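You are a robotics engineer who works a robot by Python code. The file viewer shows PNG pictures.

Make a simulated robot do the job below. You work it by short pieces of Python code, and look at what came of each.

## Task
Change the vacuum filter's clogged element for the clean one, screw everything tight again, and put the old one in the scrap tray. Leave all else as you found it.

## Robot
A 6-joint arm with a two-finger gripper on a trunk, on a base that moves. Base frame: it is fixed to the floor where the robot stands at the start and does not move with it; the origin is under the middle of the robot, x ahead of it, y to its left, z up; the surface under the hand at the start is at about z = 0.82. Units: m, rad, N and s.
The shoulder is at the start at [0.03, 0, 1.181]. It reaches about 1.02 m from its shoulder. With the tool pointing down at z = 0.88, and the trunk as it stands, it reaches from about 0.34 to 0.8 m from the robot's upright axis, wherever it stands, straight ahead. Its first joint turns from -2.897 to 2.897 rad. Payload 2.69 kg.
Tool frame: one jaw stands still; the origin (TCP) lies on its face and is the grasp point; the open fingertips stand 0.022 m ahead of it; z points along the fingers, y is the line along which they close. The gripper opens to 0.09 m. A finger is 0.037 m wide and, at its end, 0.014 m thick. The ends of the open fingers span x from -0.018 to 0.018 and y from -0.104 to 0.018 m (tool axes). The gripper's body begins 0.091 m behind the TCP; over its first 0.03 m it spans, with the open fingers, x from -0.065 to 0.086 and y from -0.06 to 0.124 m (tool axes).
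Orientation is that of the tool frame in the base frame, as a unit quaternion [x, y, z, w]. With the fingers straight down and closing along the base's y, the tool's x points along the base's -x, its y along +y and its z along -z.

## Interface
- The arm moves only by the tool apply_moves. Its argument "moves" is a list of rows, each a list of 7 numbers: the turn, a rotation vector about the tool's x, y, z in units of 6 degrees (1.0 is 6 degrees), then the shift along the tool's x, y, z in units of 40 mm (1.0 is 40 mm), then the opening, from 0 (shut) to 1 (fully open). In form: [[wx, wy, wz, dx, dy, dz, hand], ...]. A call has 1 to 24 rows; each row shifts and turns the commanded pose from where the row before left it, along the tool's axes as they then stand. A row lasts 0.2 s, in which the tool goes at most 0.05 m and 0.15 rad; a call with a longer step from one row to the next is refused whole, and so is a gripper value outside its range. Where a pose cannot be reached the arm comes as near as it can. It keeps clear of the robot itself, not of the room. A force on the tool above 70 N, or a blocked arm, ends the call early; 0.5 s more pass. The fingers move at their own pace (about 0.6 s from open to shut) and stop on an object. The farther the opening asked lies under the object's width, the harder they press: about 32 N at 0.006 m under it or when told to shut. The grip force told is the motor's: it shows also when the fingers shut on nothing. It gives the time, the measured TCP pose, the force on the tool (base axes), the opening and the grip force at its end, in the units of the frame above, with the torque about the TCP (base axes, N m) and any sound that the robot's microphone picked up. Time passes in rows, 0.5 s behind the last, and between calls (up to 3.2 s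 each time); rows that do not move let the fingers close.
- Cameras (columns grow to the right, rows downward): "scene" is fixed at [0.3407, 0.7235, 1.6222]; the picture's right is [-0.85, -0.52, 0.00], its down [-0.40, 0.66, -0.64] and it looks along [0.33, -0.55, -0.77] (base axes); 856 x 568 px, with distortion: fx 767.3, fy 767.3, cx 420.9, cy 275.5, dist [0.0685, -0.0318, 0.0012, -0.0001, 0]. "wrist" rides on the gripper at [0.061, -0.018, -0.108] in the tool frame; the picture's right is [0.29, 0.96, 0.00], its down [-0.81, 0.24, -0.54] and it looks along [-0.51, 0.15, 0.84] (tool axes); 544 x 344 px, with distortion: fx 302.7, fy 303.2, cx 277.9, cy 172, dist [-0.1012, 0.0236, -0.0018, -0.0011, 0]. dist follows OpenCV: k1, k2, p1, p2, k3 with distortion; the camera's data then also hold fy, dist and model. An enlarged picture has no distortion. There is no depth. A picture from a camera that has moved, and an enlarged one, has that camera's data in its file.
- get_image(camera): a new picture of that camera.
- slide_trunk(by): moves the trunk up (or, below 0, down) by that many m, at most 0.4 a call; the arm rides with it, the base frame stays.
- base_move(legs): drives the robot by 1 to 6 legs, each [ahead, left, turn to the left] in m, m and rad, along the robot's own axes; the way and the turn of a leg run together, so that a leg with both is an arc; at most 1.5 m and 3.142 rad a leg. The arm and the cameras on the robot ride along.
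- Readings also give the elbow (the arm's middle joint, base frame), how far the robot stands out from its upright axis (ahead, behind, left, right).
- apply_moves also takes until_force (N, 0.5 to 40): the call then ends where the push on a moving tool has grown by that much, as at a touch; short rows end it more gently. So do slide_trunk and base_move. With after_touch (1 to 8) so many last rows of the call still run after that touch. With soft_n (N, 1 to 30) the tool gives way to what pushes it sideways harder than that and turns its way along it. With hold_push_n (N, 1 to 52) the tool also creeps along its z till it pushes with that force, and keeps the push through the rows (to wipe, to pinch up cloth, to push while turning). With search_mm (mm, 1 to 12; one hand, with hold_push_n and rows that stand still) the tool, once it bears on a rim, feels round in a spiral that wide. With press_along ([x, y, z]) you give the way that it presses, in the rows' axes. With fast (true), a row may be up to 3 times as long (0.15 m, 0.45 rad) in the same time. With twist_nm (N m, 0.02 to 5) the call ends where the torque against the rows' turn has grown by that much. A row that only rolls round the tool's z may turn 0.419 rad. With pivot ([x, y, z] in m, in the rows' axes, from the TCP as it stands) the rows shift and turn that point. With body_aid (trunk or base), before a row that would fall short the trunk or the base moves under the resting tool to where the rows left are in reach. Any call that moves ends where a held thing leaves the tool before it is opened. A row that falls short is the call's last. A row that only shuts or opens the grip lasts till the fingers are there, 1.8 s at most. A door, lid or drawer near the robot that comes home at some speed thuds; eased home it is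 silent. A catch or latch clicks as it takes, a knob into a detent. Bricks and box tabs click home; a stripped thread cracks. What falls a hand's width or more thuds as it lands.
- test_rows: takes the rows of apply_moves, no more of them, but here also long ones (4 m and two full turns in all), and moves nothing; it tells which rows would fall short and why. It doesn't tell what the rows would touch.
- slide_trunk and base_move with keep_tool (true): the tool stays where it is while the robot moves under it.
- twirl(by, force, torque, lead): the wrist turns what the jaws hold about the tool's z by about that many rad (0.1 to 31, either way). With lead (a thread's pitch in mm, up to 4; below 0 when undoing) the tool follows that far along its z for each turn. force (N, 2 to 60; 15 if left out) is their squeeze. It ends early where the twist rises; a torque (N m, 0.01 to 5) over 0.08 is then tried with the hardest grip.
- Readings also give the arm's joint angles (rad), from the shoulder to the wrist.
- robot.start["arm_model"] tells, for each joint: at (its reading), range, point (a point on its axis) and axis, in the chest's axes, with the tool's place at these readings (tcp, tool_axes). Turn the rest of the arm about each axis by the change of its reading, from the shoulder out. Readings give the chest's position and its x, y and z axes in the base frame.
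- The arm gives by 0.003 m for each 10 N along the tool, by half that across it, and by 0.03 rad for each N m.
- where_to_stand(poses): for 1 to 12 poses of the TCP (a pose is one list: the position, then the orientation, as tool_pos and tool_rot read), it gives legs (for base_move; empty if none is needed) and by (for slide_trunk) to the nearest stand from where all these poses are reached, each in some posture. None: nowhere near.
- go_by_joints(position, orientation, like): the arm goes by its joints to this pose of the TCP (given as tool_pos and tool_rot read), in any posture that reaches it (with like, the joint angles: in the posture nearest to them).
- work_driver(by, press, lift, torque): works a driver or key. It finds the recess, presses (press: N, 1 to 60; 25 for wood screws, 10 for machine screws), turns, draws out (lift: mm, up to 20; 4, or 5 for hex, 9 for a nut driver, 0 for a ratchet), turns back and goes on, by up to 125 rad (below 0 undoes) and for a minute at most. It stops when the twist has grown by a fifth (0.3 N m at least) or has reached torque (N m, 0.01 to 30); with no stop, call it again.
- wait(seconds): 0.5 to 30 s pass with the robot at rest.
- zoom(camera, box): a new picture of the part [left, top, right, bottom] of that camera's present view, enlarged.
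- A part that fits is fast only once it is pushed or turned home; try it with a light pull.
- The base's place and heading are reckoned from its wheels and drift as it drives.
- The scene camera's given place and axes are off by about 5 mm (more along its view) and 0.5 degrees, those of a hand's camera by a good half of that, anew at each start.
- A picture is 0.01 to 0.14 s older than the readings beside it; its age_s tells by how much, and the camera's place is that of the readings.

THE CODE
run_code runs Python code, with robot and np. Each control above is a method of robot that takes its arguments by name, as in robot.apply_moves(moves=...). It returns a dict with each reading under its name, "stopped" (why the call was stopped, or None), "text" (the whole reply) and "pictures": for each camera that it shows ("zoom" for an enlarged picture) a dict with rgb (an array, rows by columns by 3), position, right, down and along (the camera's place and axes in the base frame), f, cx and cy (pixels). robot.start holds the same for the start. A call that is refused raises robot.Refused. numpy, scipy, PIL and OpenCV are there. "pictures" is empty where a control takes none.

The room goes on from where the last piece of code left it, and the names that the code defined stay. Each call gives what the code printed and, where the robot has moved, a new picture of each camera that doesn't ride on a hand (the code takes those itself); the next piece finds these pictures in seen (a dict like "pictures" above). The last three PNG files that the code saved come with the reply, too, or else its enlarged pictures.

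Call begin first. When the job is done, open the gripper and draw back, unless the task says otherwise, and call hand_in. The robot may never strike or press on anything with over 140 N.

Request:
begin()

```text
The code runs in /workdir/runs/start0.
clock: 0.0
tool_pos: [0.5075, 0.0738, 1.0531]
tool_rot: [0.001, 1.0, -0.001, 0.0]
contact_force: [0.4, -0.1, -0.8]
ft_torque: [0.01, 0.01, 0.01]
opening: 0.0898
grasp_force: 0.0
joint angles: [-0.155, 0.401, 0.0, 1.988, 0.0, 0.75, 0.155]
elbow: [0.2209, 0.03, 1.5382]
trunk travel left (down, up): [-0.25, 0.29]
robot x, y, heading: [0.0019, -0.0009, -0.001]
stands out: [0.584, 0.27, 0.27, 0.27]
chest position: [0.0033, 0.0011, 1.1798]
chest axes: [[1.0, 0.0, -0.0027], [0.0, 1.0, -0.0003], [0.0027, 0.0003, 1.0]]
at 0 s; pictures: scene
```

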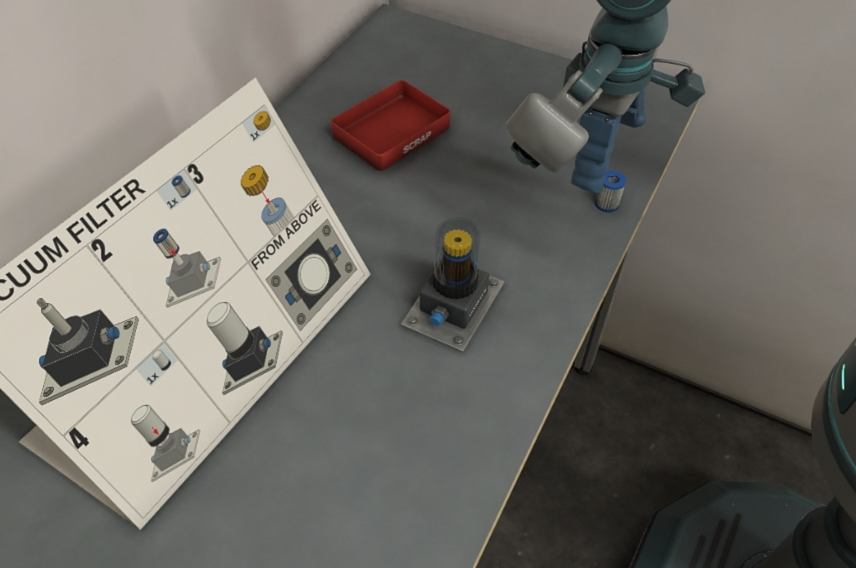

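```python
from PIL import Image
import cv2
def save(p,name,scale=1):
    im=Image.fromarray(p['rgb'])
    if scale!=1: im=im.resize((int(im.width*scale),int(im.height*scale)),Image.LANCZOS)
    im.save(name)
print(robot.start.keys())
print(robot.start['arm_model'])
z=robot.zoom(camera='scene',box=[0,70,380,540]); save(z['pictures']['zoom'],'a.png')
print(z['text'])
z=robot.zoom(camera='scene',box=[380,200,530,360]); save(z['pictures']['zoom'],'b.png')
w=robot.get_image(camera='wrist'); save(w['pictures']['wrist'],'c.png',2)
print({k:v for k,v in w['pictures']['wrist'].items() if k!='rgb'})
```

```text
dict_keys(['stopped', 'text', 'clock', 'tool_pos', 'tool_rot', 'contact_force', 'ft_torque', 'opening', 'grasp_force', 'joint angles', 'elbow', 'trunk travel left (down, up)', 'robot x, y, heading', 'stands out', 'chest position', 'chest axes', 'pictures', 'arm_model'])
{'at': [-0.15446, 0.40143, 0.0, 1.98741, -0.00052, 0.75102, 0.15481], 'range': [[-2.86234, 2.86234], [-1.46608, 2.05949], [0.0, 0.0], [0.03491, 2.56563], [-2.86234, 2.86234], [-2.00713, 2.00713], [-3.00197, 3.00197]], 'point': [[0.0272, -0.0004, -0.1724], [0.0268, -0.0004, 0.0007], [0.0734, 0.0069, 0.1129], [0.2183, 0.0295, 0.3592], [0.3279, 0.0465, 0.2991], [0.5004, 0.0734, 0.1138], [0.5007, 0.0734, 0.0438]], 'axis': [[0.0027, 0.0003, -1.0], [-0.1539, 0.9881, -0.0001], [0.0, 0.0, 0.0], [-0.1539, 0.9881, -0.0001], [0.6775, 0.1055, -0.7279], [-0.1543, 0.988, -0.0004], [0.0046, 0.0003, -1.0]], 'slides': [False, False, False, False, False, False, False], 'tcp': [0.5015, 0.0734, -0.1242], 'tool_axes': [[-1.0, 0.0, -0.0046], [0.0, 1.0, 0.0003], [0.0046, 0.0003, -1.0]]}
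1.22 times; it has an f, cx and cy of its own
{'position': array([0.446 , 0.0559, 1.1612]), 'right': array([-0.2887,  0.9574,  0.001 ]), 'down': array([0.81  , 0.2436, 0.5335]), 'along': array([ 0.5106,  0.1548, -0.8458]), 'f': 302.7, 'cx': 277.9, 'cy': 172.0, 'fy': 303.2, 'dist': array([-0.1012,  0.0236, -0.0018, -0.0011,  0.    ]), 'model': 'radial', 'age_s': 0.05}
at 0 s; pictures: a.png, b.png, c.png
```

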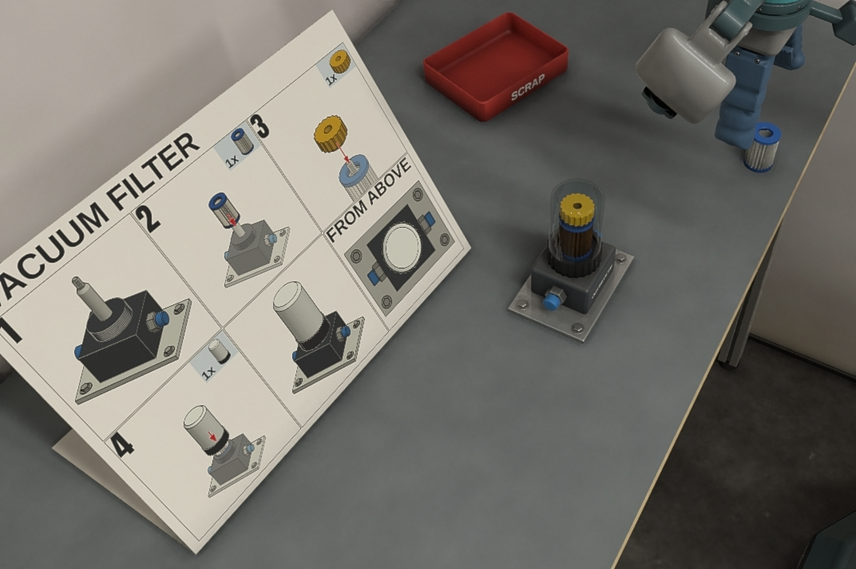

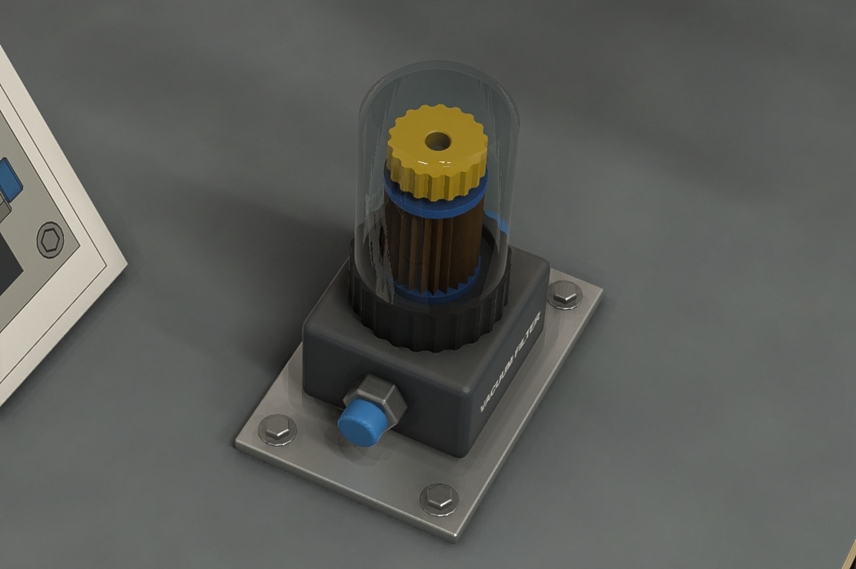

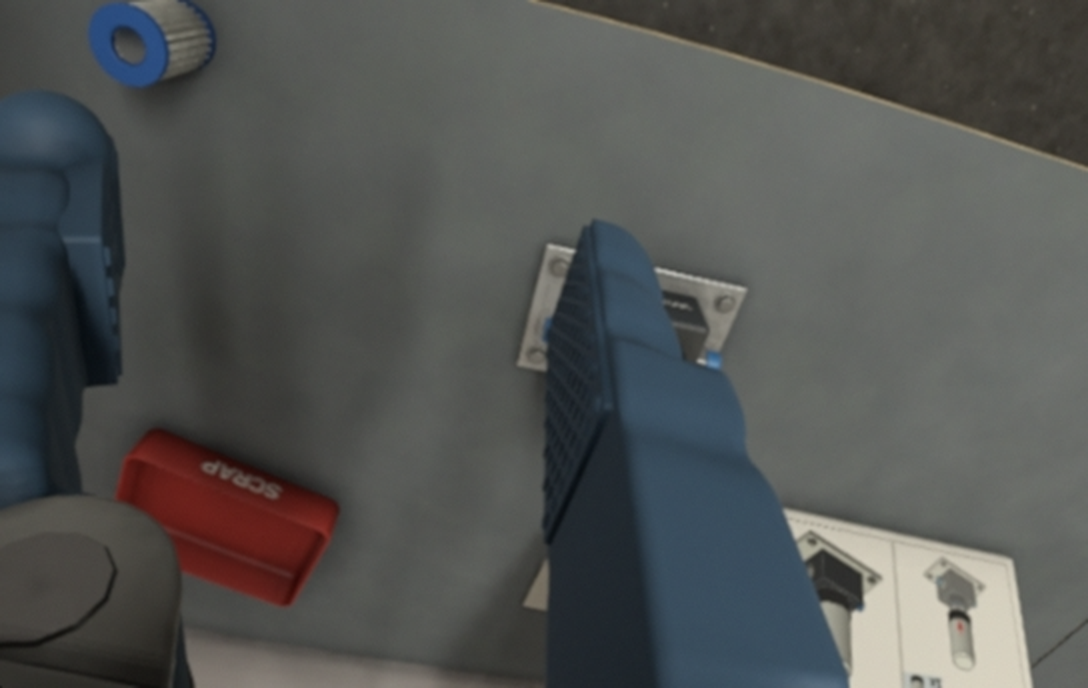

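```python
z=robot.zoom(camera='scene',box=[0,220,240,420]); save(z['pictures']['zoom'],'a.png')
z=robot.zoom(camera='scene',box=[140,90,380,330]); save(z['pictures']['zoom'],'b.png')
z=robot.zoom(camera='scene',box=[550,140,680,230]); save(z['pictures']['zoom'],'c.png')
```

```text
at 0 s; pictures: a.png, b.png, c.png
```

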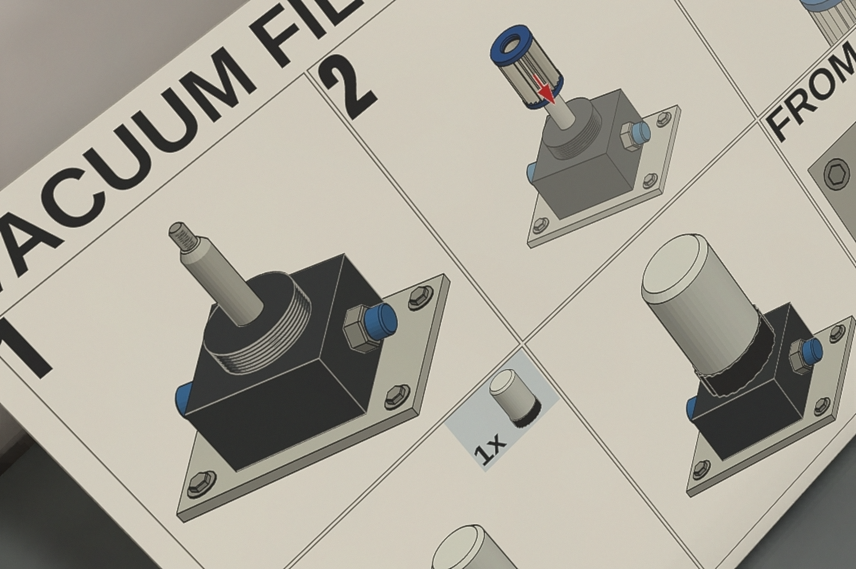

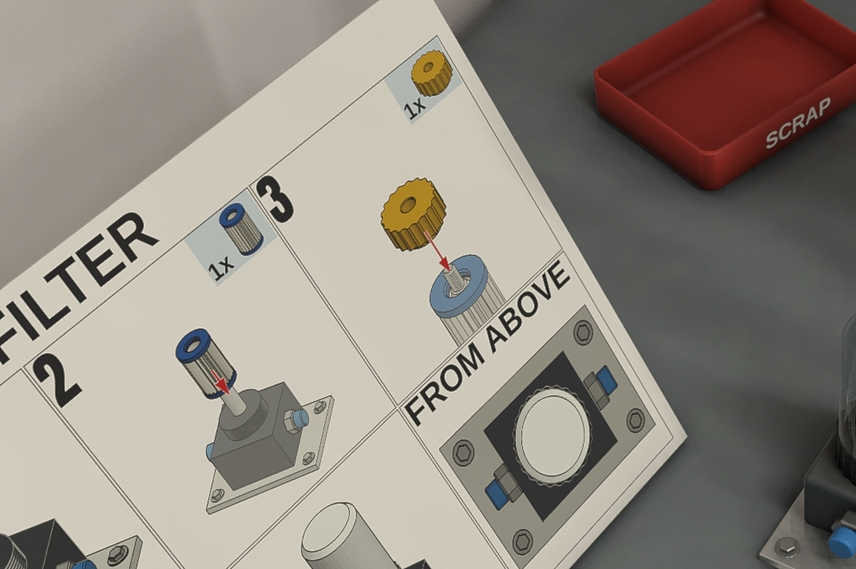

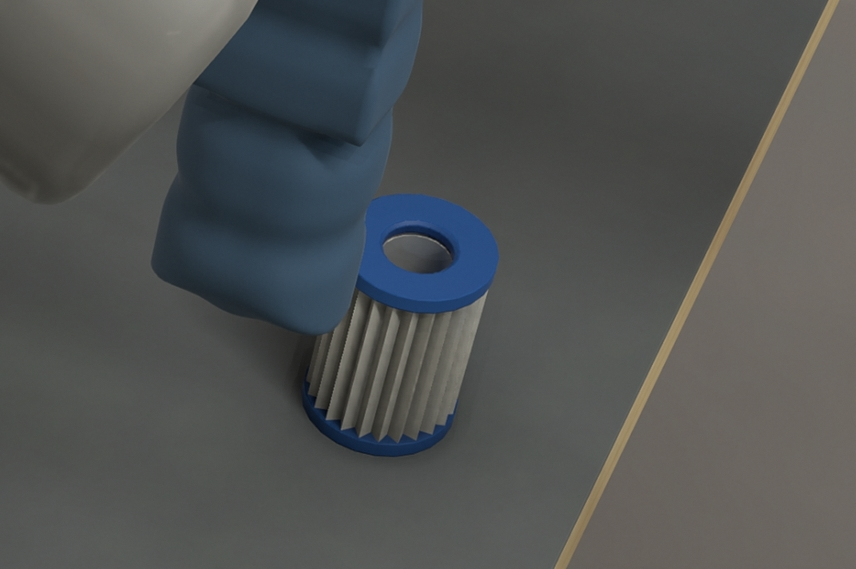

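```python
from scipy.spatial.transform import Rotation as Rot
from scipy.optimize import least_squares
np.set_printoptions(precision=4,suppress=True,linewidth=150)
def Kd(p):
    K=np.array([[p['f'],0,p['cx']],[0,p.get('fy',p['f']),p['cy']],[0,0,1.]])
    d=np.array(p.get('dist',np.zeros(5)),float)
    return K,d
def Rc(p):
    M=np.array([p['right'],p['down'],p['along']],float)
    U,S,Vt=np.linalg.svd(M); return U@Vt
def ray(p,u,v):
    K,d=Kd(p)
    x=cv2.undistortPointsIter(np.array([[[u,v]]],float),K,d,None,None,(3,50,1e-10))[0,0]
    r=Rc(p).T@np.array([x[0],x[1],1.]); return np.array(p['position'],float),r/np.linalg.norm(r)
def onz(p,u,v,z):
    o,r=ray(p,u,v); return o+r*(z-o[2])/r[2]
def proj(p,X):
    K,d=Kd(p); X=np.atleast_2d(X)
    Xc=(X-np.array(p['position']))@Rc(p).T
    return cv2.projectPoints(Xc.astype(float),np.zeros(3),np.zeros(3),K,d)[0][:,0]
def tri(obs):
    A=np.zeros((3,3));b=np.zeros(3);rs=[]
    for p,u,v in obs:
        o,r=ray(p,u,v);M=np.eye(3)-np.outer(r,r);A+=M;b+=M@o;rs.append((o,M))
    X=np.linalg.solve(A,b); return X,[round(float(np.linalg.norm(M@(X-o))),4) for o,M in rs]
S0=robot.start['pictures']['scene']; W0=w['pictures']['wrist']
zf=robot.zoom(camera='scene',box=[380,200,530,360])['pictures']['zoom']
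ze=z['pictures']['zoom']
print({k:v for k,v in zf.items() if k!='rgb'})
print('elem top',tri([(ze,418,248),(W0,128/2,43/2)]))
print('plate corner near-left(+y,-x)',tri([(zf,457,537),(W0,747/2,288/2)]))
print('plate corner (-y,-x)',tri([(zf,603,289),(W0,548/2,244/2)]))
for uv in [(235,441),(457,537),(603,289)]: print(onz(zf,*uv,0.825))
for zz in [0.9,0.92,0.94,0.96]: print(onz(zf,438,141,zz))
for uv in [(331,122),(402,80),(451,111),(381,157)]: print(onz(S0,*uv,0.85))
for uv in [(371,274),(141,529),(475,566),(700,100)]: print(onz(S0,*uv,0.82))
```

```text
{'position': array([0.3407, 0.7235, 1.6222]), 'right': array([-0.854 , -0.5203,  0.    ]), 'down': array([-0.3991,  0.6551, -0.6415]), 'along': array([ 0.3337, -0.5478, -0.7671]), 'f': 2729.5, 'cx': 306.8, 'cy': 268.4, 'age_s': 0.063}
elem top (array([ 0.5342, -0.1455,  0.8357]), [0.0018, 0.0018])
plate corner near-left(+y,-x) (array([0.5802, 0.2257, 0.8144]), [0.0013, 0.0013])
plate corner (-y,-x) (array([0.5897, 0.0942, 0.8111]), [0.001, 0.001])
[0.6674 0.2372 0.825 ]
[0.5783 0.2319 0.825 ]
[0.5865 0.1046 0.825 ]
[0.6457 0.1323 0.9   ]
[0.6373 0.1487 0.92  ]
[0.6288 0.1651 0.94  ]
[0.6204 0.1815 0.96  ]
[ 0.9606 -0.0229  0.85  ]
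[ 0.9235 -0.1729  0.85  ]
[ 0.8135 -0.1448  0.85  ]
[0.8488 0.0048 0.85  ]
[0.7493 0.1838 0.82  ]
[0.7607 0.6019 0.82  ]
[0.4399 0.4538 0.82  ]
[ 0.4914 -0.4163  0.82  ]
at 0 s; pictures: 008_zoom.png
```

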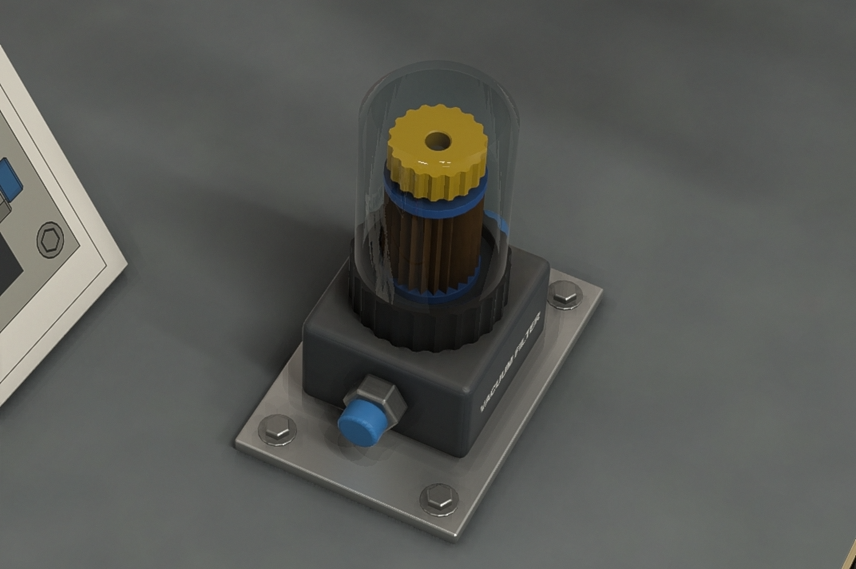

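```python
last=robot.wait(seconds=0.5)
hand=1.0
def pose(r=None):
    r=r or last
    return np.array(r['tool_pos'],float),Rot.from_quat(r['tool_rot'])
def down(yaw=0.):
    return Rot.from_euler('z',yaw)*Rot.from_quat([0,1,0,0])
def rows_to(p0,R0,p1,R1,h,step=0.04,astep=0.12):
    dp=p1-p0; rv=(R0.inv()*R1).as_rotvec()
    n=int(max(1,np.ceil(np.linalg.norm(dp)/step),np.ceil(np.linalg.norm(rv)/astep)))
    rows=[];R=R0
    for i in range(n):
        d=R.inv().apply(dp/n)
        rows.append(list(rv/n/np.radians(6))+list(d/0.04)+[h])
        R=R*Rot.from_rotvec(rv/n)
    return [[float(x) for x in r] for r in rows]
def brief(r,tag=''):
    p,R=pose(r); M=R.as_matrix()
    yaw=np.arctan2(-M[0,1],M[1,1])
    print(tag,'p',p,'yaw %.3f'%yaw,'z',M[:,2],'F',r['contact_force'],'T',r['ft_torque'],'op',r['opening'],'g',r['grasp_force'],'stop:',r['stopped'])
def am(rows,**k):
    global last
    last=robot.apply_moves(moves=rows,**k); return last
def goto(p,R=None,h=None,step=0.04,astep=0.12,quiet=False,**k):
    global last,hand
    if h is not None: hand=h
    p0,R0=pose()
    if R is None: R=R0
    rows=rows_to(p0,R0,np.array(p,float),R,hand,step,astep)
    for i in range(0,len(rows),24):
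        am(rows[i:i+24],**k)
        if last['stopped']: break
    if not quiet: brief(last)
    return last
def wr():
    return robot.get_image(camera='wrist')['pictures']['wrist']
def sc():
    return robot.get_image(camera='scene')['pictures']['scene']
def zm(cam,box):
    return robot.zoom(camera=cam,box=[int(round(b)) for b in box])['pictures']['zoom']
r=goto([0.56,0.24,1.06],down(0)); print(r['text'])
W1=wr(); save(W1,'a.png',2)
r=goto([0.64,0.22,1.06],down(0))
W2=wr(); save(W2,'b.png',2)
```

```text
p [0.5579 0.241  1.0614] yaw -0.002 z [-0.    -0.002 -1.   ] F [-0.1, -0.6, -0.4] T [0.0, -0.02, -0.02] op 0.0898 g 0.0 stop: None
clock: 2.6
tool_pos: [0.5579, 0.241, 1.0614]
tool_rot: [0.001, 1.0, -0.001, 0.0]
contact_force: [-0.1, -0.6, -0.4]
ft_torque: [0.0, -0.02, -0.02]
opening: 0.0898
grasp_force: 0.0
joint angles: [-0.429, 0.581, 0.0, 1.644, 0.0, 0.915, 0.429]
elbow: [0.2648, 0.1084, 1.5007]
joints allow a turn about the tool's z of: [2.443, -3.316]
trunk travel left (down, up): [-0.25, 0.29]
robot x, y, heading: [0.0019, -0.0009, -0.001]
stands out: [0.634, 0.27, 0.37, 0.27]
chest position: [0.003, 0.0005, 1.1805]
chest axes: [[1.0, 0.0001, -0.003], [-0.0001, 1.0, -0.0012], [0.003, 0.0012, 1.0]]
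 p [0.6402 0.2207 1.0599] yaw -0.002 z [ 0.  0. -1.] F [-0.2, -0.1, -0.1] T [-0.02, 0.02, 0.01] op 0.0898 g 0.1 stop: None
at 4 s; pictures: scene, a.png, b.png
```

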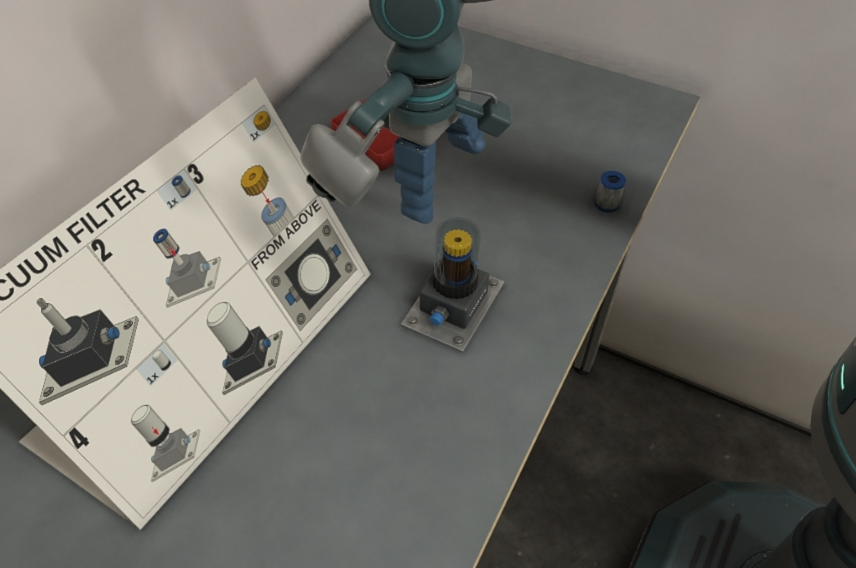

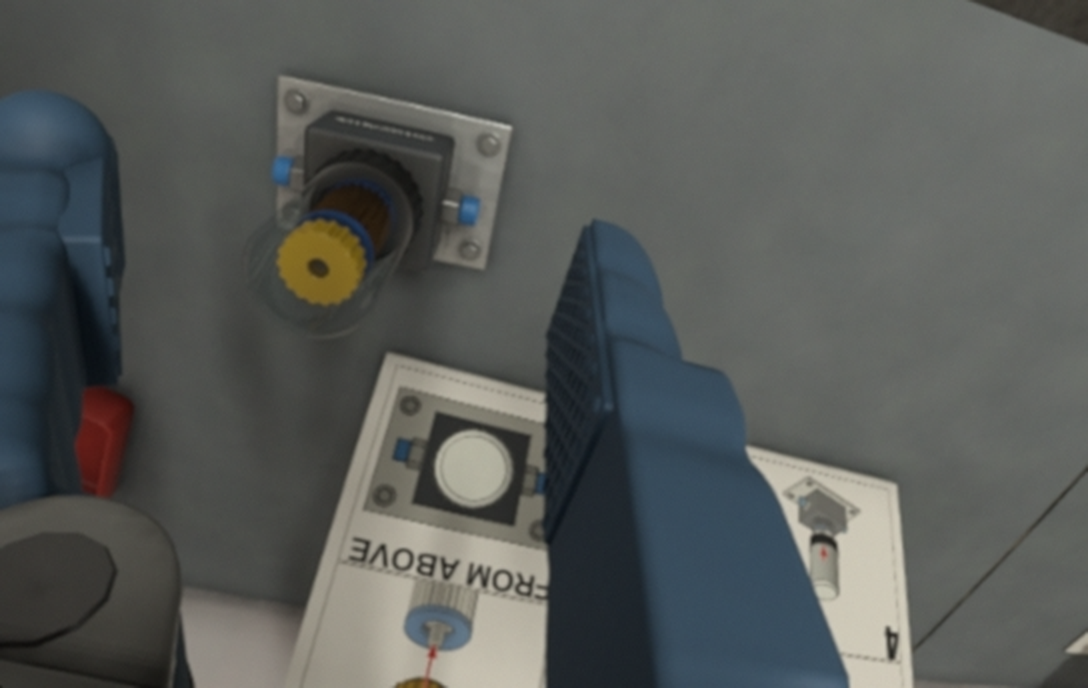

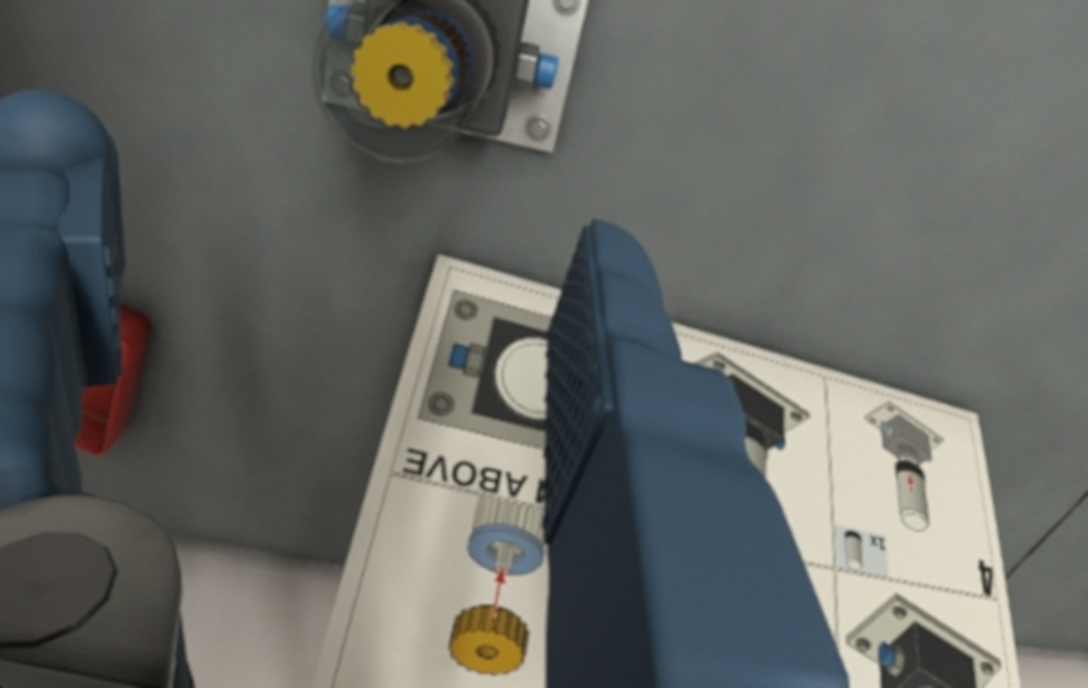

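```python
print('nut',tri([(zf,438,141),(W1,318/2,267/2),(W2,400/2,76/2)]))
print('nut w',tri([(W1,318/2,267/2),(W2,400/2,76/2)]))
print('plate corner +x+y',tri([(zf,235,441),(W1,485/2,268/2),(W2,552/2,152/2)]), tri([(W1,485/2,268/2),(W2,552/2,152/2)]))
print('plate corner -x+y',tri([(zf,457,537),(W1,512/2,126/2),(W0,747/2,288/2)]))
print('card corner',tri([(S0,371,274),(W1,387/2,352/2),(W2,439/2,254/2)]))
o,r_=ray(S0,256,78)
for y in [0.16,0.17,0.18,0.19]: print(o+r_*(y-o[1])/r_[1])
print(proj(S0,[0.6402,0.2207,1.06]),proj(S0,[0.6402,0.2207,1.06+0.091]))
```

```text
nut (array([0.6308, 0.1565, 0.9321]), [0.0023, 0.0021, 0.0032])
nut w (array([0.6247, 0.159 , 0.9464]), [0.0003, 0.0003])
plate corner +x+y (array([0.6722, 0.227 , 0.8088]), [0.0018, 0.0005, 0.0022]) (array([0.6677, 0.2264, 0.8186]), [0.0007, 0.0007])
plate corner -x+y (array([0.5796, 0.224 , 0.8143]), [0.0023, 0.0029, 0.0018])
card corner (array([0.7554, 0.175 , 0.8083]), [0.0007, 0.0018, 0.0016])
[0.9171 0.16   1.06  ]
[0.9068 0.17   1.0699]
[0.8966 0.18   1.0799]
[0.8864 0.19   1.0899]
[[426.4348 191.4895]] [[426.9679 122.4863]]
at 4 s; pictures: none, as the robot has not moved
```

```python
C=np.array([0.626,0.159])
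def tcp_for(c,yaw,z,off):
    R=down(yaw); return np.array([c[0],c[1],z])-R.apply([off[0],off[1],0])
views=[]
def yellow(p,show=False):
    hsv=cv2.cvtColor(p['rgb'],cv2.COLOR_RGB2HSV)
    m=((hsv[...,0]>16)&(hsv[...,0]<35)&(hsv[...,1]>110)&(hsv[...,2]>90)).astype(np.uint8)
    return m
for yaw,z,off in [(0,1.04,(0.02,-0.045)),(0,1.04,(-0.05,-0.045)),(1.5,1.04,(0.02,-0.045)),(1.5,1.04,(-0.05,-0.045)),(2.9,1.04,(0.02,-0.045)),(2.9,1.04,(-0.04,-0.045))]:
    if yaw>2: break
    goto(tcp_for(C,yaw,z,off),down(yaw))
    last=robot.wait(seconds=0.5)
    views.append((wr(),last))
def sheet(ps,name,cols=2,scale=1):
    ims=[p['rgb'] if isinstance(p,dict) else p for p in ps]
    while len(ims)%cols: ims.append(np.zeros_like(ims[0]))
    im=np.vstack([np.hstack(ims[i:i+cols]) for i in range(0,len(ims),cols)])
    save({'rgb':im},name,scale)
sheet([v[0] for v in views],'a.png',2,1.3)
```

```text
p [0.6473 0.2029 1.0399] yaw -0.002 z [ 0.  0. -1.] F [0.2, 0.5, 0.6] T [0.01, -0.01, -0.01] op 0.0898 g 0.1 stop: None
 p [0.5742 0.2023 1.0406] yaw 0.010 z [-0.002  0.002 -1.   ] F [0.0, -0.5, 0.0] T [0.0, -0.01, -0.04] op 0.0898 g 0.0 stop: None
 p [0.5825 0.1829 1.0422] yaw 1.501 z [-0.0014  0.0015 -1.    ] F [0.0, -1.1, 0.2] T [-0.01, 0.0, -0.02] op 0.0898 g 0.0 stop: None
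 p [0.5782 0.1105 1.0386] yaw 1.499 z [-0.0011  0.0099 -0.9999] F [-0.1, -0.6, 0.5] T [-0.04, -0.02, -0.04] op 0.0898 g 0.0 stop: None
at 12 s; pictures: scene, a.png
```

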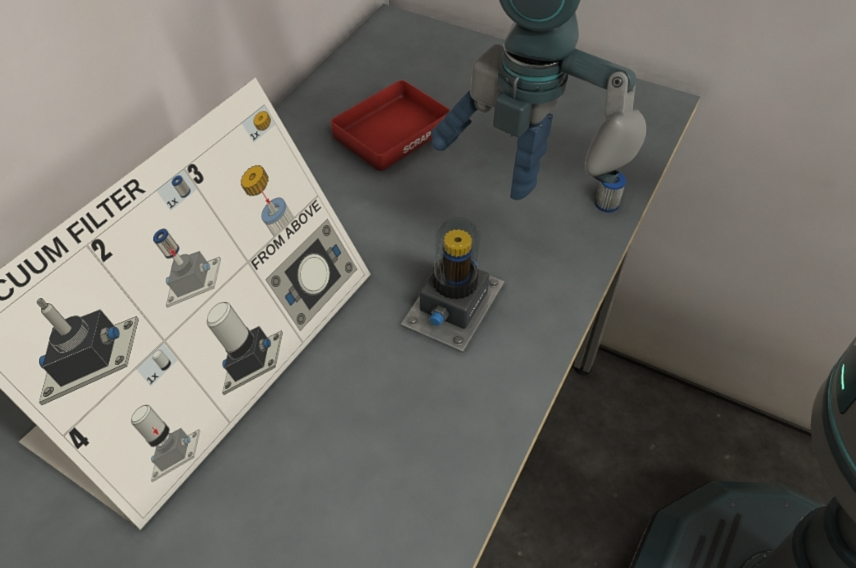

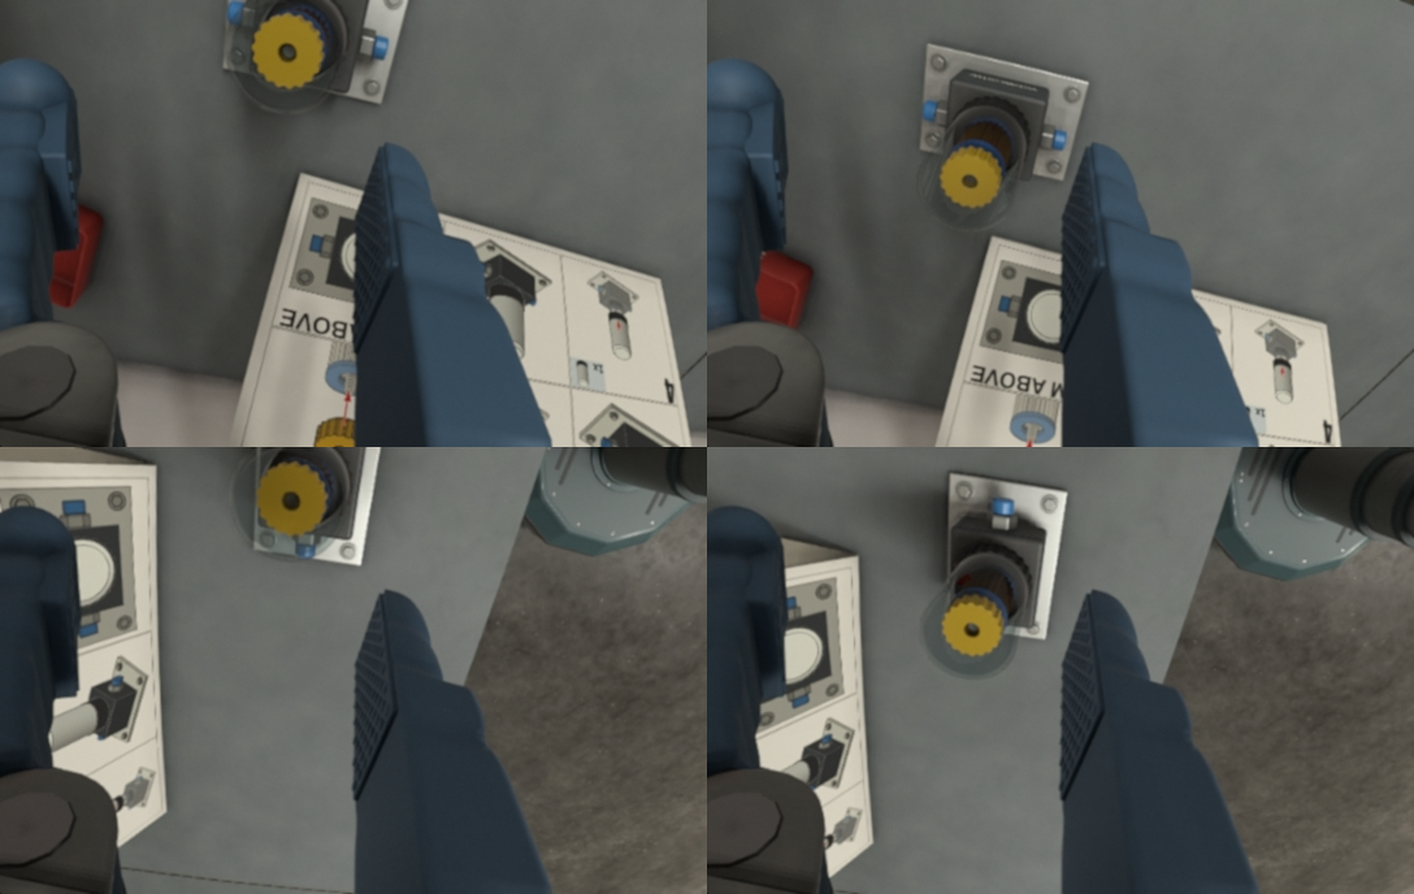

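```python
ims=[]
goto([0.58,0.13,1.06],down(2.1))
for h in [1.0,0.62,0.40,0.0]:
    hand=h; am([[0,0,0,0,0,0,h]]*3); brief(last)
    p,R=pose(); u,v=proj(S0,p+R.apply([0,-0.03,-0.04]))[0]
    zz=zm('scene',[u-105,v-70,u+105,v+70]); ims.append(zz)
sheet(ims,'a.png',2,0.8)
hand=1.0; am([[0,0,0,0,0,0,1.0]]*3); brief(last)
```

```text
p [0.5802 0.1314 1.0614] yaw 2.102 z [-0.0003 -0.0045 -1.    ] F [-0.2, 0.6, 0.2] T [-0.03, -0.01, 0.01] op 0.0898 g 0.1 stop: None
 p [0.5801 0.1313 1.0613] yaw 2.099 z [-0.003  -0.0052 -1.    ] F [-0.5, -0.3, 0.2] T [0.01, -0.01, 0.0] op 0.0898 g 0.1 stop: None
 p [0.58   0.1317 1.0618] yaw 2.099 z [-0.0047 -0.0042 -1.    ] F [0.0, 0.0, -0.3] T [-0.01, -0.01, 0.0] op 0.0561 g 0.1 stop: None
 p [0.5795 0.1314 1.0615] yaw 2.099 z [-0.0047 -0.0042 -1.    ] F [0.1, -0.6, -0.6] T [0.02, -0.04, -0.01] op 0.036 g 0.1 stop: None
 p [0.5802 0.1324 1.0612] yaw 2.103 z [-0.0057 -0.006  -1.    ] F [0.4, -0.2, -0.4] T [0.01, 0.0, 0.01] op 0.0 g 24.8 stop: None
 p [0.5803 0.1324 1.0613] yaw 2.102 z [-0.002  -0.0035 -1.    ] F [0.3, -0.2, 0.1] T [0.0, 0.0, 0.0] op 0.0896 g 0.0 stop: None
at 19 s; pictures: scene, a.png
```

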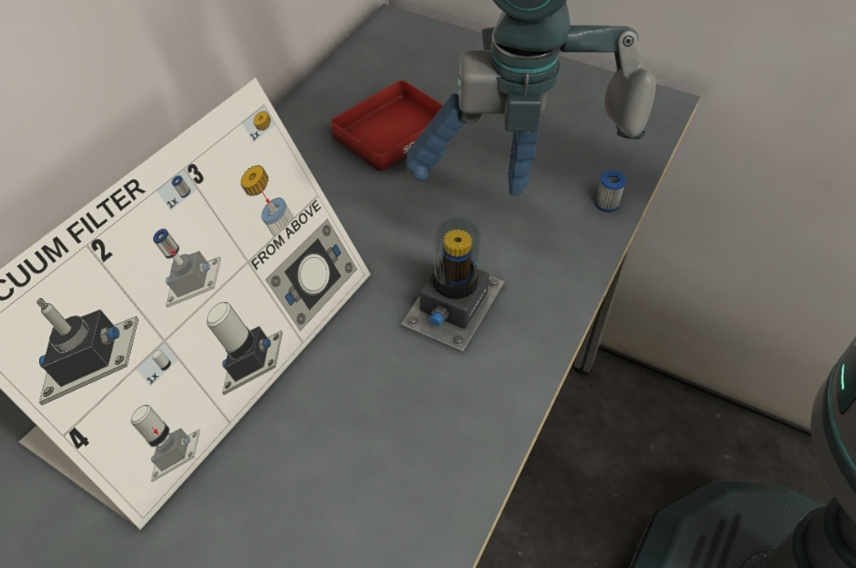

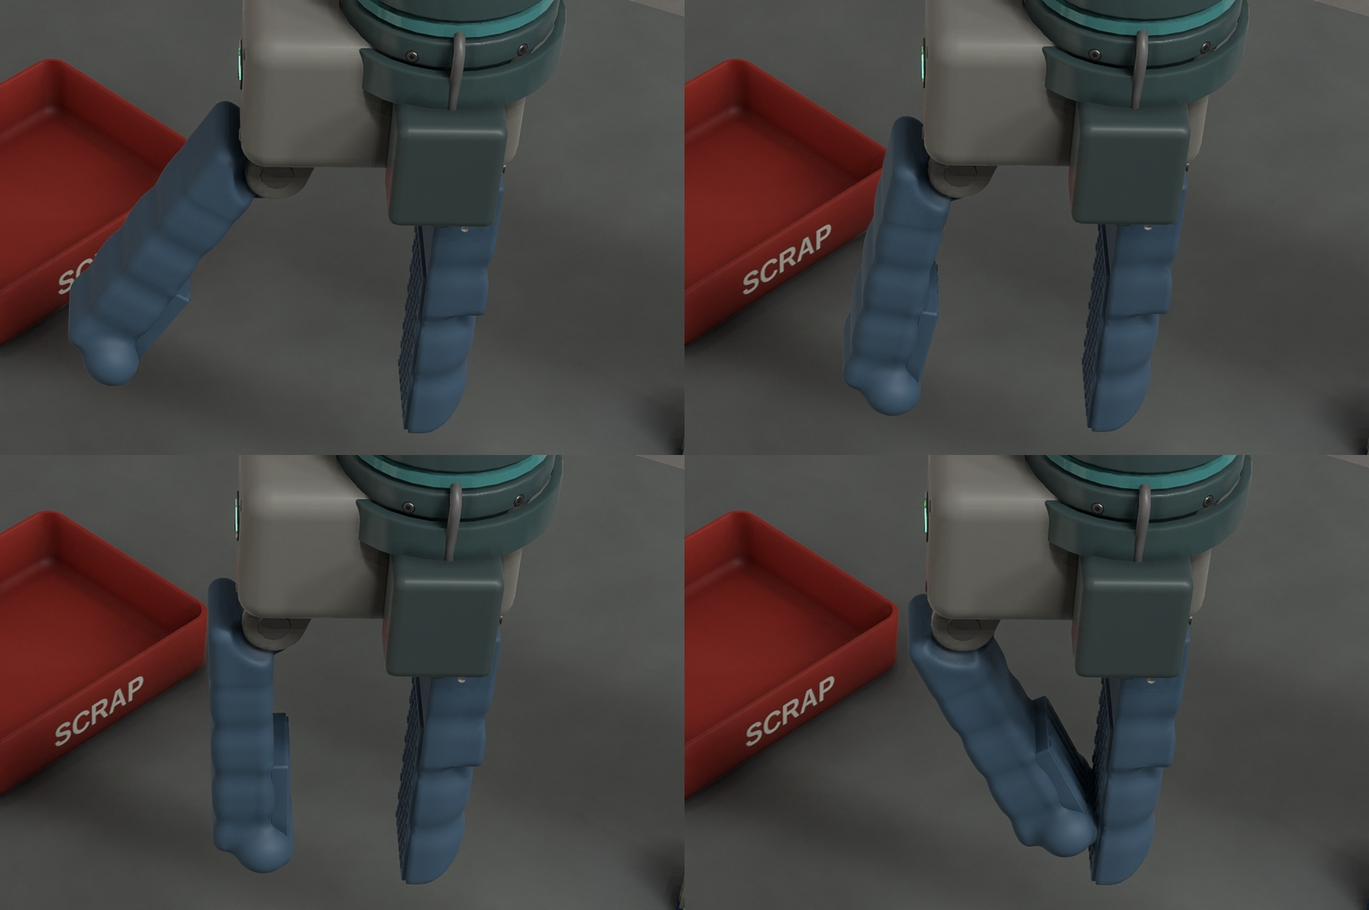

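```python
N=np.array([0.626,0.159,0.942])
def zoom_at(X,half=45,cam='wrist'):
    p=wr() if cam=='wrist' else S0
    u,v=proj(p,X)[0]; H,Wd=p['rgb'].shape[:2]
    hw=half*Wd/H
    u=np.clip(u,hw,Wd-hw); v=np.clip(v,half,H-half)
    return zm(cam,[u-hw,v-half,u+hw,v+half]),p
nv=[]
for yaw,z,off in [(2.9,1.04,(0.0,-0.045)),(2.9,1.04,(-0.06,-0.045)),(1.5,1.04,(-0.06,-0.045)),(1.5,1.04,(0.0,-0.045)),(0,1.04,(0.0,-0.045)),(0,1.04,(-0.06,-0.045)),(-1.5,1.04,(-0.06,-0.045)),(-1.5,1.04,(0.0,-0.045))]:
    goto(tcp_for(C,yaw,z,off),down(yaw))
    last=robot.wait(seconds=0.5)
    zz,p=zoom_at(N,55)
    nv.append((zz,p,last))
sheet([v[0] for v in nv],'a.png',3,0.9)
print(nv[0][0]['rgb'].shape)
```

```text
p [0.6148 0.1141 1.0392] yaw 2.899 z [-0.006   0.0007 -1.    ] F [0.6, -0.6, 0.9] T [0.03, 0.01, 0.01] op 0.0896 g 0.0 stop: None
 p [0.674  0.1025 1.0393] yaw 2.895 z [-0.0005 -0.004  -1.    ] F [-0.8, 0.2, 0.0] T [-0.02, 0.02, 0.0] op 0.0896 g 0.1 stop: None
 p [0.5764 0.1016 1.0416] yaw 1.501 z [ 0.0055 -0.0059 -1.    ] F [0.9, 0.2, 0.7] T [-0.05, 0.02, -0.02] op 0.0896 g 0.1 stop: None
 p [0.5822 0.1616 1.0394] yaw 1.497 z [-0.0028  0.0001 -1.    ] F [-0.3, -0.5, 0.0] T [-0.02, 0.02, -0.03] op 0.0896 g 0.1 stop: None
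 p [0.6234 0.2041 1.0412] yaw 0.006 z [-0.002 -0.006 -1.   ] F [0.2, 0.1, 0.1] T [0.0, 0.02, -0.01] op 0.0896 g 0.3 stop: None
 p [0.5674 0.2036 1.039 ] yaw -0.004 z [ 0.006  0.006 -1.   ] F [-0.4, 0.6, -0.6] T [0.02, -0.01, -0.02] op 0.0896 g 0.0 stop: None
 p [0.6661 0.223  1.0398] yaw -1.507 z [ 0.0015 -0.0014 -1.    ] F [-0.2, -1.1, 0.1] T [0.0, 0.01, -0.02] op 0.0896 g 0.1 stop: None
 p [0.6711 0.1624 1.0399] yaw -1.501 z [ 0.0056  0.003  -1.    ] F [0.5, -0.7, 0.2] T [0.02, 0.04, 0.0] op 0.0896 g 0.1 stop: None
(346, 544, 3)
at 39 s; pictures: scene, a.png
```

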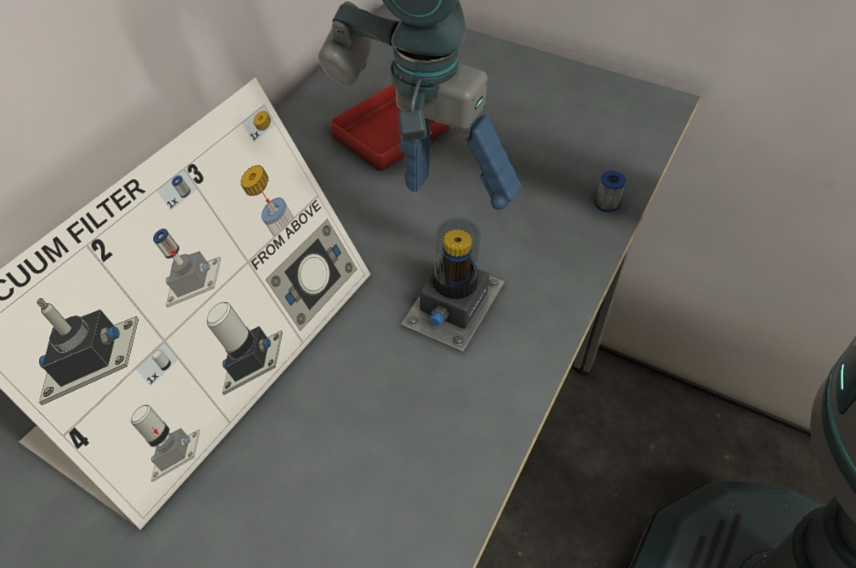

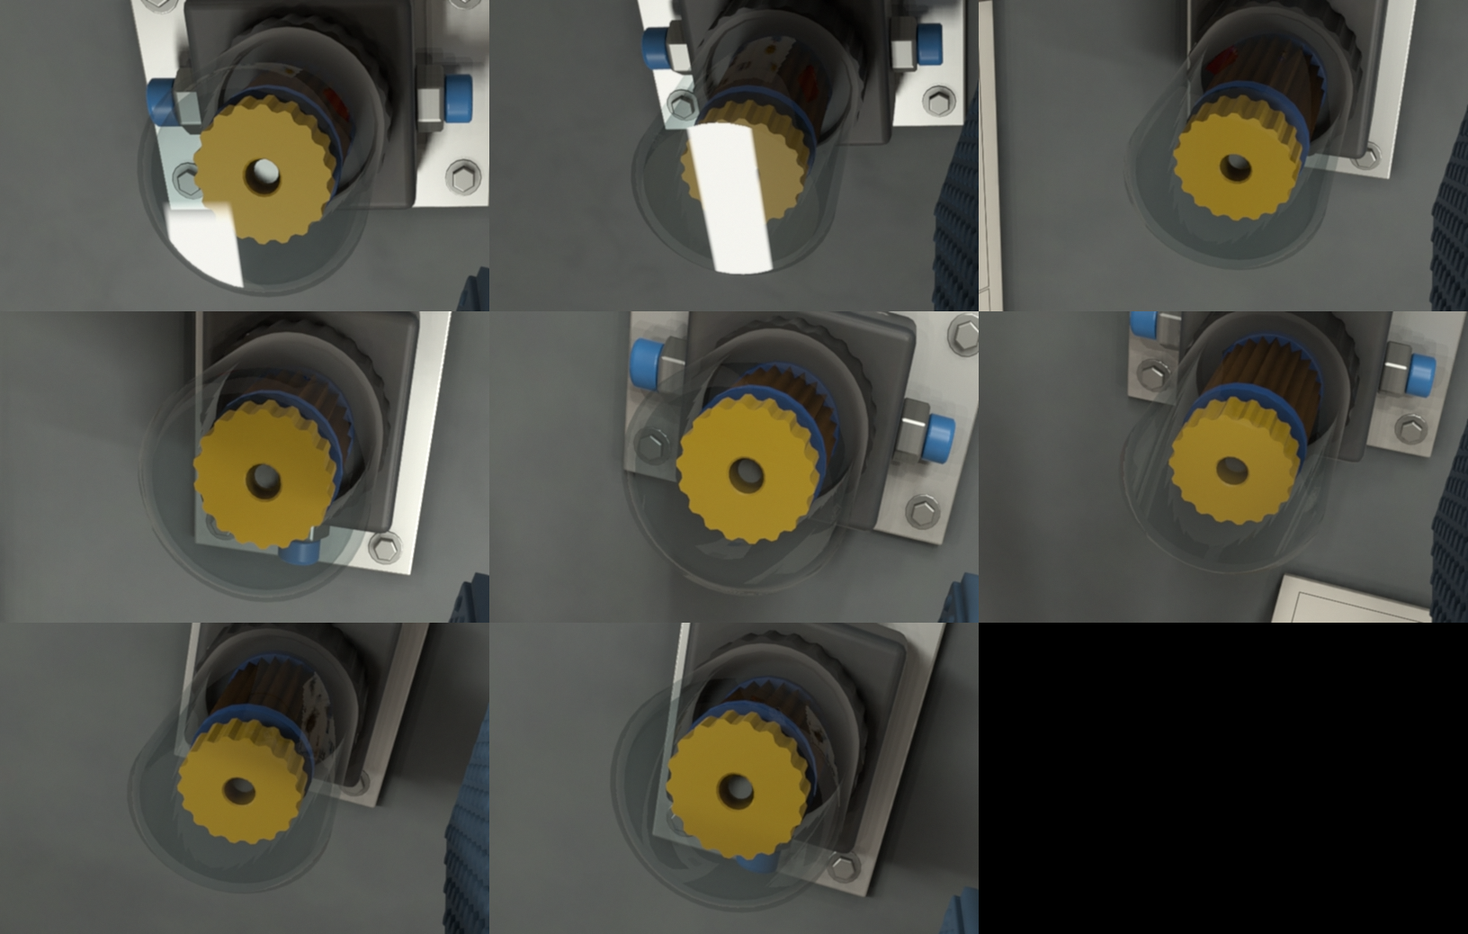

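```python
def t(i,x,y): return (x/0.9-(i%3)*544, y/0.9-(i//3)*346)
obs=[]
for i,name,x,y in [(0,'N',262,175),(2,'N',1235,167),(3,'N',263,481),(4,'N',746,475),(5,'N',1232,470),(6,'N',238,790),(7,'N',736,791),
  (0,'B4',463,177),(0,'B3',188,180),(1,'B4',938,101),(1,'B3',682,104),(2,'B3',1367,156),(3,'B3',384,548),(4,'B1',922,511),(4,'B2',651,445),(4,'B3',964,336),(5,'B1',1410,429),(5,'B2',1153,375),(7,'B2',843,867)]:
    obs.append((i,name,*t(i,x,y)))
pics=[v[0] for v in nv]; reads=[v[2] for v in nv]
# add the wide views
pics+= [W1,W2]+[v[0] for v in views]
for name,x,y in [('N',318,267),('B1',470,249),('B3',489,144),('B4',296,101)]: obs.append((8,name,x/2-.25,y/2-.25))
for name,x,y in [('N',400,76),('B1',538,128),('B2',341,83)]: obs.append((9,name,x/2-.25,y/2-.25))
def t2(i,x,y): return (x/1.3-(i%2)*544, y/1.3-(i//2)*344)
for i,name,x,y in [(0,'N',288,52),(0,'B1',371,87),(1,'N',970,181),(1,'B4',938,63),(1,'B3',1072,94),(1,'B1',1053,167),(1,'B2',934,139),(2,'N',291,500),(2,'B3',348,551),(3,'N',971,630),(3,'B2',964,491),(3,'B4',1049,504)]:
    obs.append((10+i,name,*t2(i,x,y)))
names=['N','B1','B2','B3','B4']
def corr(p,m,e=np.zeros(6)):
    # m: mount error in camera axes (shift, rotvec)
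    R=Rc(p); q=dict(p)
    q['position']=np.array(p['position'])+R.T@m[:3]+e[:3]
    R2=(Rot.from_rotvec(e[3:]).as_matrix()@R.T@Rot.from_rotvec(m[3:]).as_matrix()).T
    q['right'],q['down'],q['along']=R2
    return q
X0={'N':N,'B1':[0.66,0.215,0.82],'B2':[0.66,0.105,0.82],'B3':[0.59,0.215,0.82],'B4':[0.59,0.105,0.82]}
nP=len(pics)
def res(x):
    m=x[:6];P=x[6:21].reshape(5,3);E=x[21:].reshape(nP,6)
    cs=[corr(pics[i],m,E[i]) for i in range(nP)]
    r=[]
    for i,n,u,v in obs:
        r+=list((proj(cs[i],P[names.index(n)])[0]-[u,v])/(1.2 if i<8 else 0.7))
    r+=list(m[:3]/0.003)+list(m[3:]/0.005)+list((E[:,:3]/0.0004).ravel())+list((E[:,3:]/0.002).ravel())
    return np.array(r)
x0=np.concatenate([np.zeros(6),np.array([X0[n] for n in names]).ravel(),np.zeros(6*nP)])
s=least_squares(res,x0,x_scale=0.001)
cov=np.linalg.inv(s.jac.T@s.jac); sd=np.sqrt(np.diag(cov))
print(s.cost,len(obs)); MNT=s.x[:6].copy(); print(MNT,sd[:6]); print(s.x[6:21].reshape(5,3)); print(sd[6:21].reshape(5,3))
print(s.x[21:].reshape(nP,6)*1000)
print(s.fun[:2*len(obs)].round(1))
```

```text
25.309507359181087 38
[-0.0026 -0.001  -0.0005  0.0021  0.0086 -0.0028] [0.0006 0.0017 0.0026 0.0028 0.0026 0.0034]
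[[0.6243 0.1582 0.9449]
 [0.6539 0.2142 0.8233]
 [0.6606 0.1063 0.8238]
 [0.5879 0.2099 0.8245]
 [0.5951 0.1018 0.8251]]
[[0.0002 0.0002 0.0033]
 [0.0011 0.0006 0.0046]
 [0.0006 0.0006 0.0042]
 [0.0005 0.0005 0.0041]
 [0.0005 0.0006 0.004 ]]
[[-0.1319  0.4193  0.0578  1.6374  1.3015 -0.261 ]
 [-0.0078 -0.1871  0.0397 -1.3451  0.2161  0.8363]
 [-0.0521 -0.0611 -0.1273 -0.6251 -1.0966 -0.5387]
 [ 0.3219 -0.0911  0.0213 -0.8833 -1.4391 -0.3202]
 [ 0.0647 -0.5014  0.1584 -2.1873 -0.8379 -1.1371]
 [ 0.2076 -0.2741  0.1557 -1.1963 -1.5053 -0.6966]
 [ 0.4349  0.2561 -0.1881  1.889  -2.2892  1.2512]
 [-0.1104 -0.1975  0.0601 -0.9177  0.8332 -0.1191]
 [ 0.0557 -0.046  -0.0269 -0.8827 -0.5746  0.2018]
 [ 0.0964  0.3466 -0.0698  2.4545 -0.2212  0.5782]
 [-0.369  -0.1831 -0.0405 -0.7998  2.348  -0.1683]
 [-0.175   0.4072 -0.0383  2.5983  1.2513  1.0019]
 [-0.2042  0.0281 -0.0202  0.1426  1.0324  0.1964]
 [-0.1307  0.0842  0.018   0.5049  0.7342  0.2894]]
[-0.9 -0.1  1.  -0.1 -0.7 -0.  -1.  -0.2 -0.7  0.3  0.9 -0.3 -0.2  0.4 -0.4  0.2  0.7  0.2  0.8 -0.1 -0.3  0.2 -1.4 -0.2  0.3 -0.3 -0.8  0.6 -0.
  0.1  0.9 -0.4  0.1  0.1  0.1 -0.1 -0.1 -0.2  0.6 -0.2 -0.2 -0.1 -0.5 -0.1 -0.4  0.6  0.5  0.6 -0.2 -0.1  0.9 -0.1 -0.4 -0.7  0.4 -0.5  0.7 -0.1
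  0.7 -0.4  0.3  0.3  1.3 -0.6 -1.2  0.5  0.6  0.1 -0.   0.   0.3  0.3  0.2 -0.2 -0.1  0.3]
at 39 s; pictures: none, as the robot has not moved
```

```python
PTS=dict(zip(names,s.x[6:21].reshape(5,3)))
C=PTS['N'][:2].copy()
sobs=[('N',438,141),('B1',277,427),('B3',439,496),('B4',565,292)]
def res2(m):
    c=corr(zf,m); r=[]
    for n,u,v in sobs: r+=list((proj(c,PTS[n])[0]-[u,v])/1.5)
    return np.array(r+list(m[:3]/np.array([0.005,0.005,0.01]))+list(m[3:]/0.009))
s2=least_squares(res2,np.zeros(6),x_scale=0.001); SM=s2.x.copy(); print(SM,s2.fun.round(1))
def circ(c,r,z,n=90):
    a=np.linspace(0,2*np.pi,n); return np.c_[c[0]+r*np.cos(a),c[1]+r*np.sin(a),np.full(n,z)]
def overlay(p,curves,scale=2):
    im=cv2.resize(p['rgb'],None,fx=scale,fy=scale,interpolation=cv2.INTER_CUBIC).copy()
    cols=[(255,0,0),(0,255,0),(0,255,255),(255,0,255),(255,255,255),(255,128,0),(255,255,0)]
    for k,cv_ in enumerate(curves):
        uv=(proj(p,cv_)+0.5)*scale-0.5
        for q in uv: cv2.circle(im,(int(round(q[0])),int(round(q[1]))),1,cols[k%7],-1)
    return im
cur=[circ(C,0.0175,0.945),circ(C,0.027,0.962),circ(C,0.030,0.862),circ(C,0.030,0.882),circ(C,0.0175,0.93)]
save({'rgb':overlay(corr(zf,SM),cur)[60:800,560:1200]},'a.png',1.3)
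E=s.x[21:].reshape(nP,6)
sheet([overlay(corr(pics[i],MNT,E[i]),cur,1.5) for i in (0,2,4,5)],'b.png')
```

```text
[ 0.0043 -0.0018 -0.0071  0.0032  0.0033 -0.0106] [ 0.5 -0.5  0.3  0.9  0.1  0.1 -0.8 -0.5  0.9 -0.4 -0.7  0.4  0.4 -1.2]
at 39 s; pictures: a.png, b.png
```

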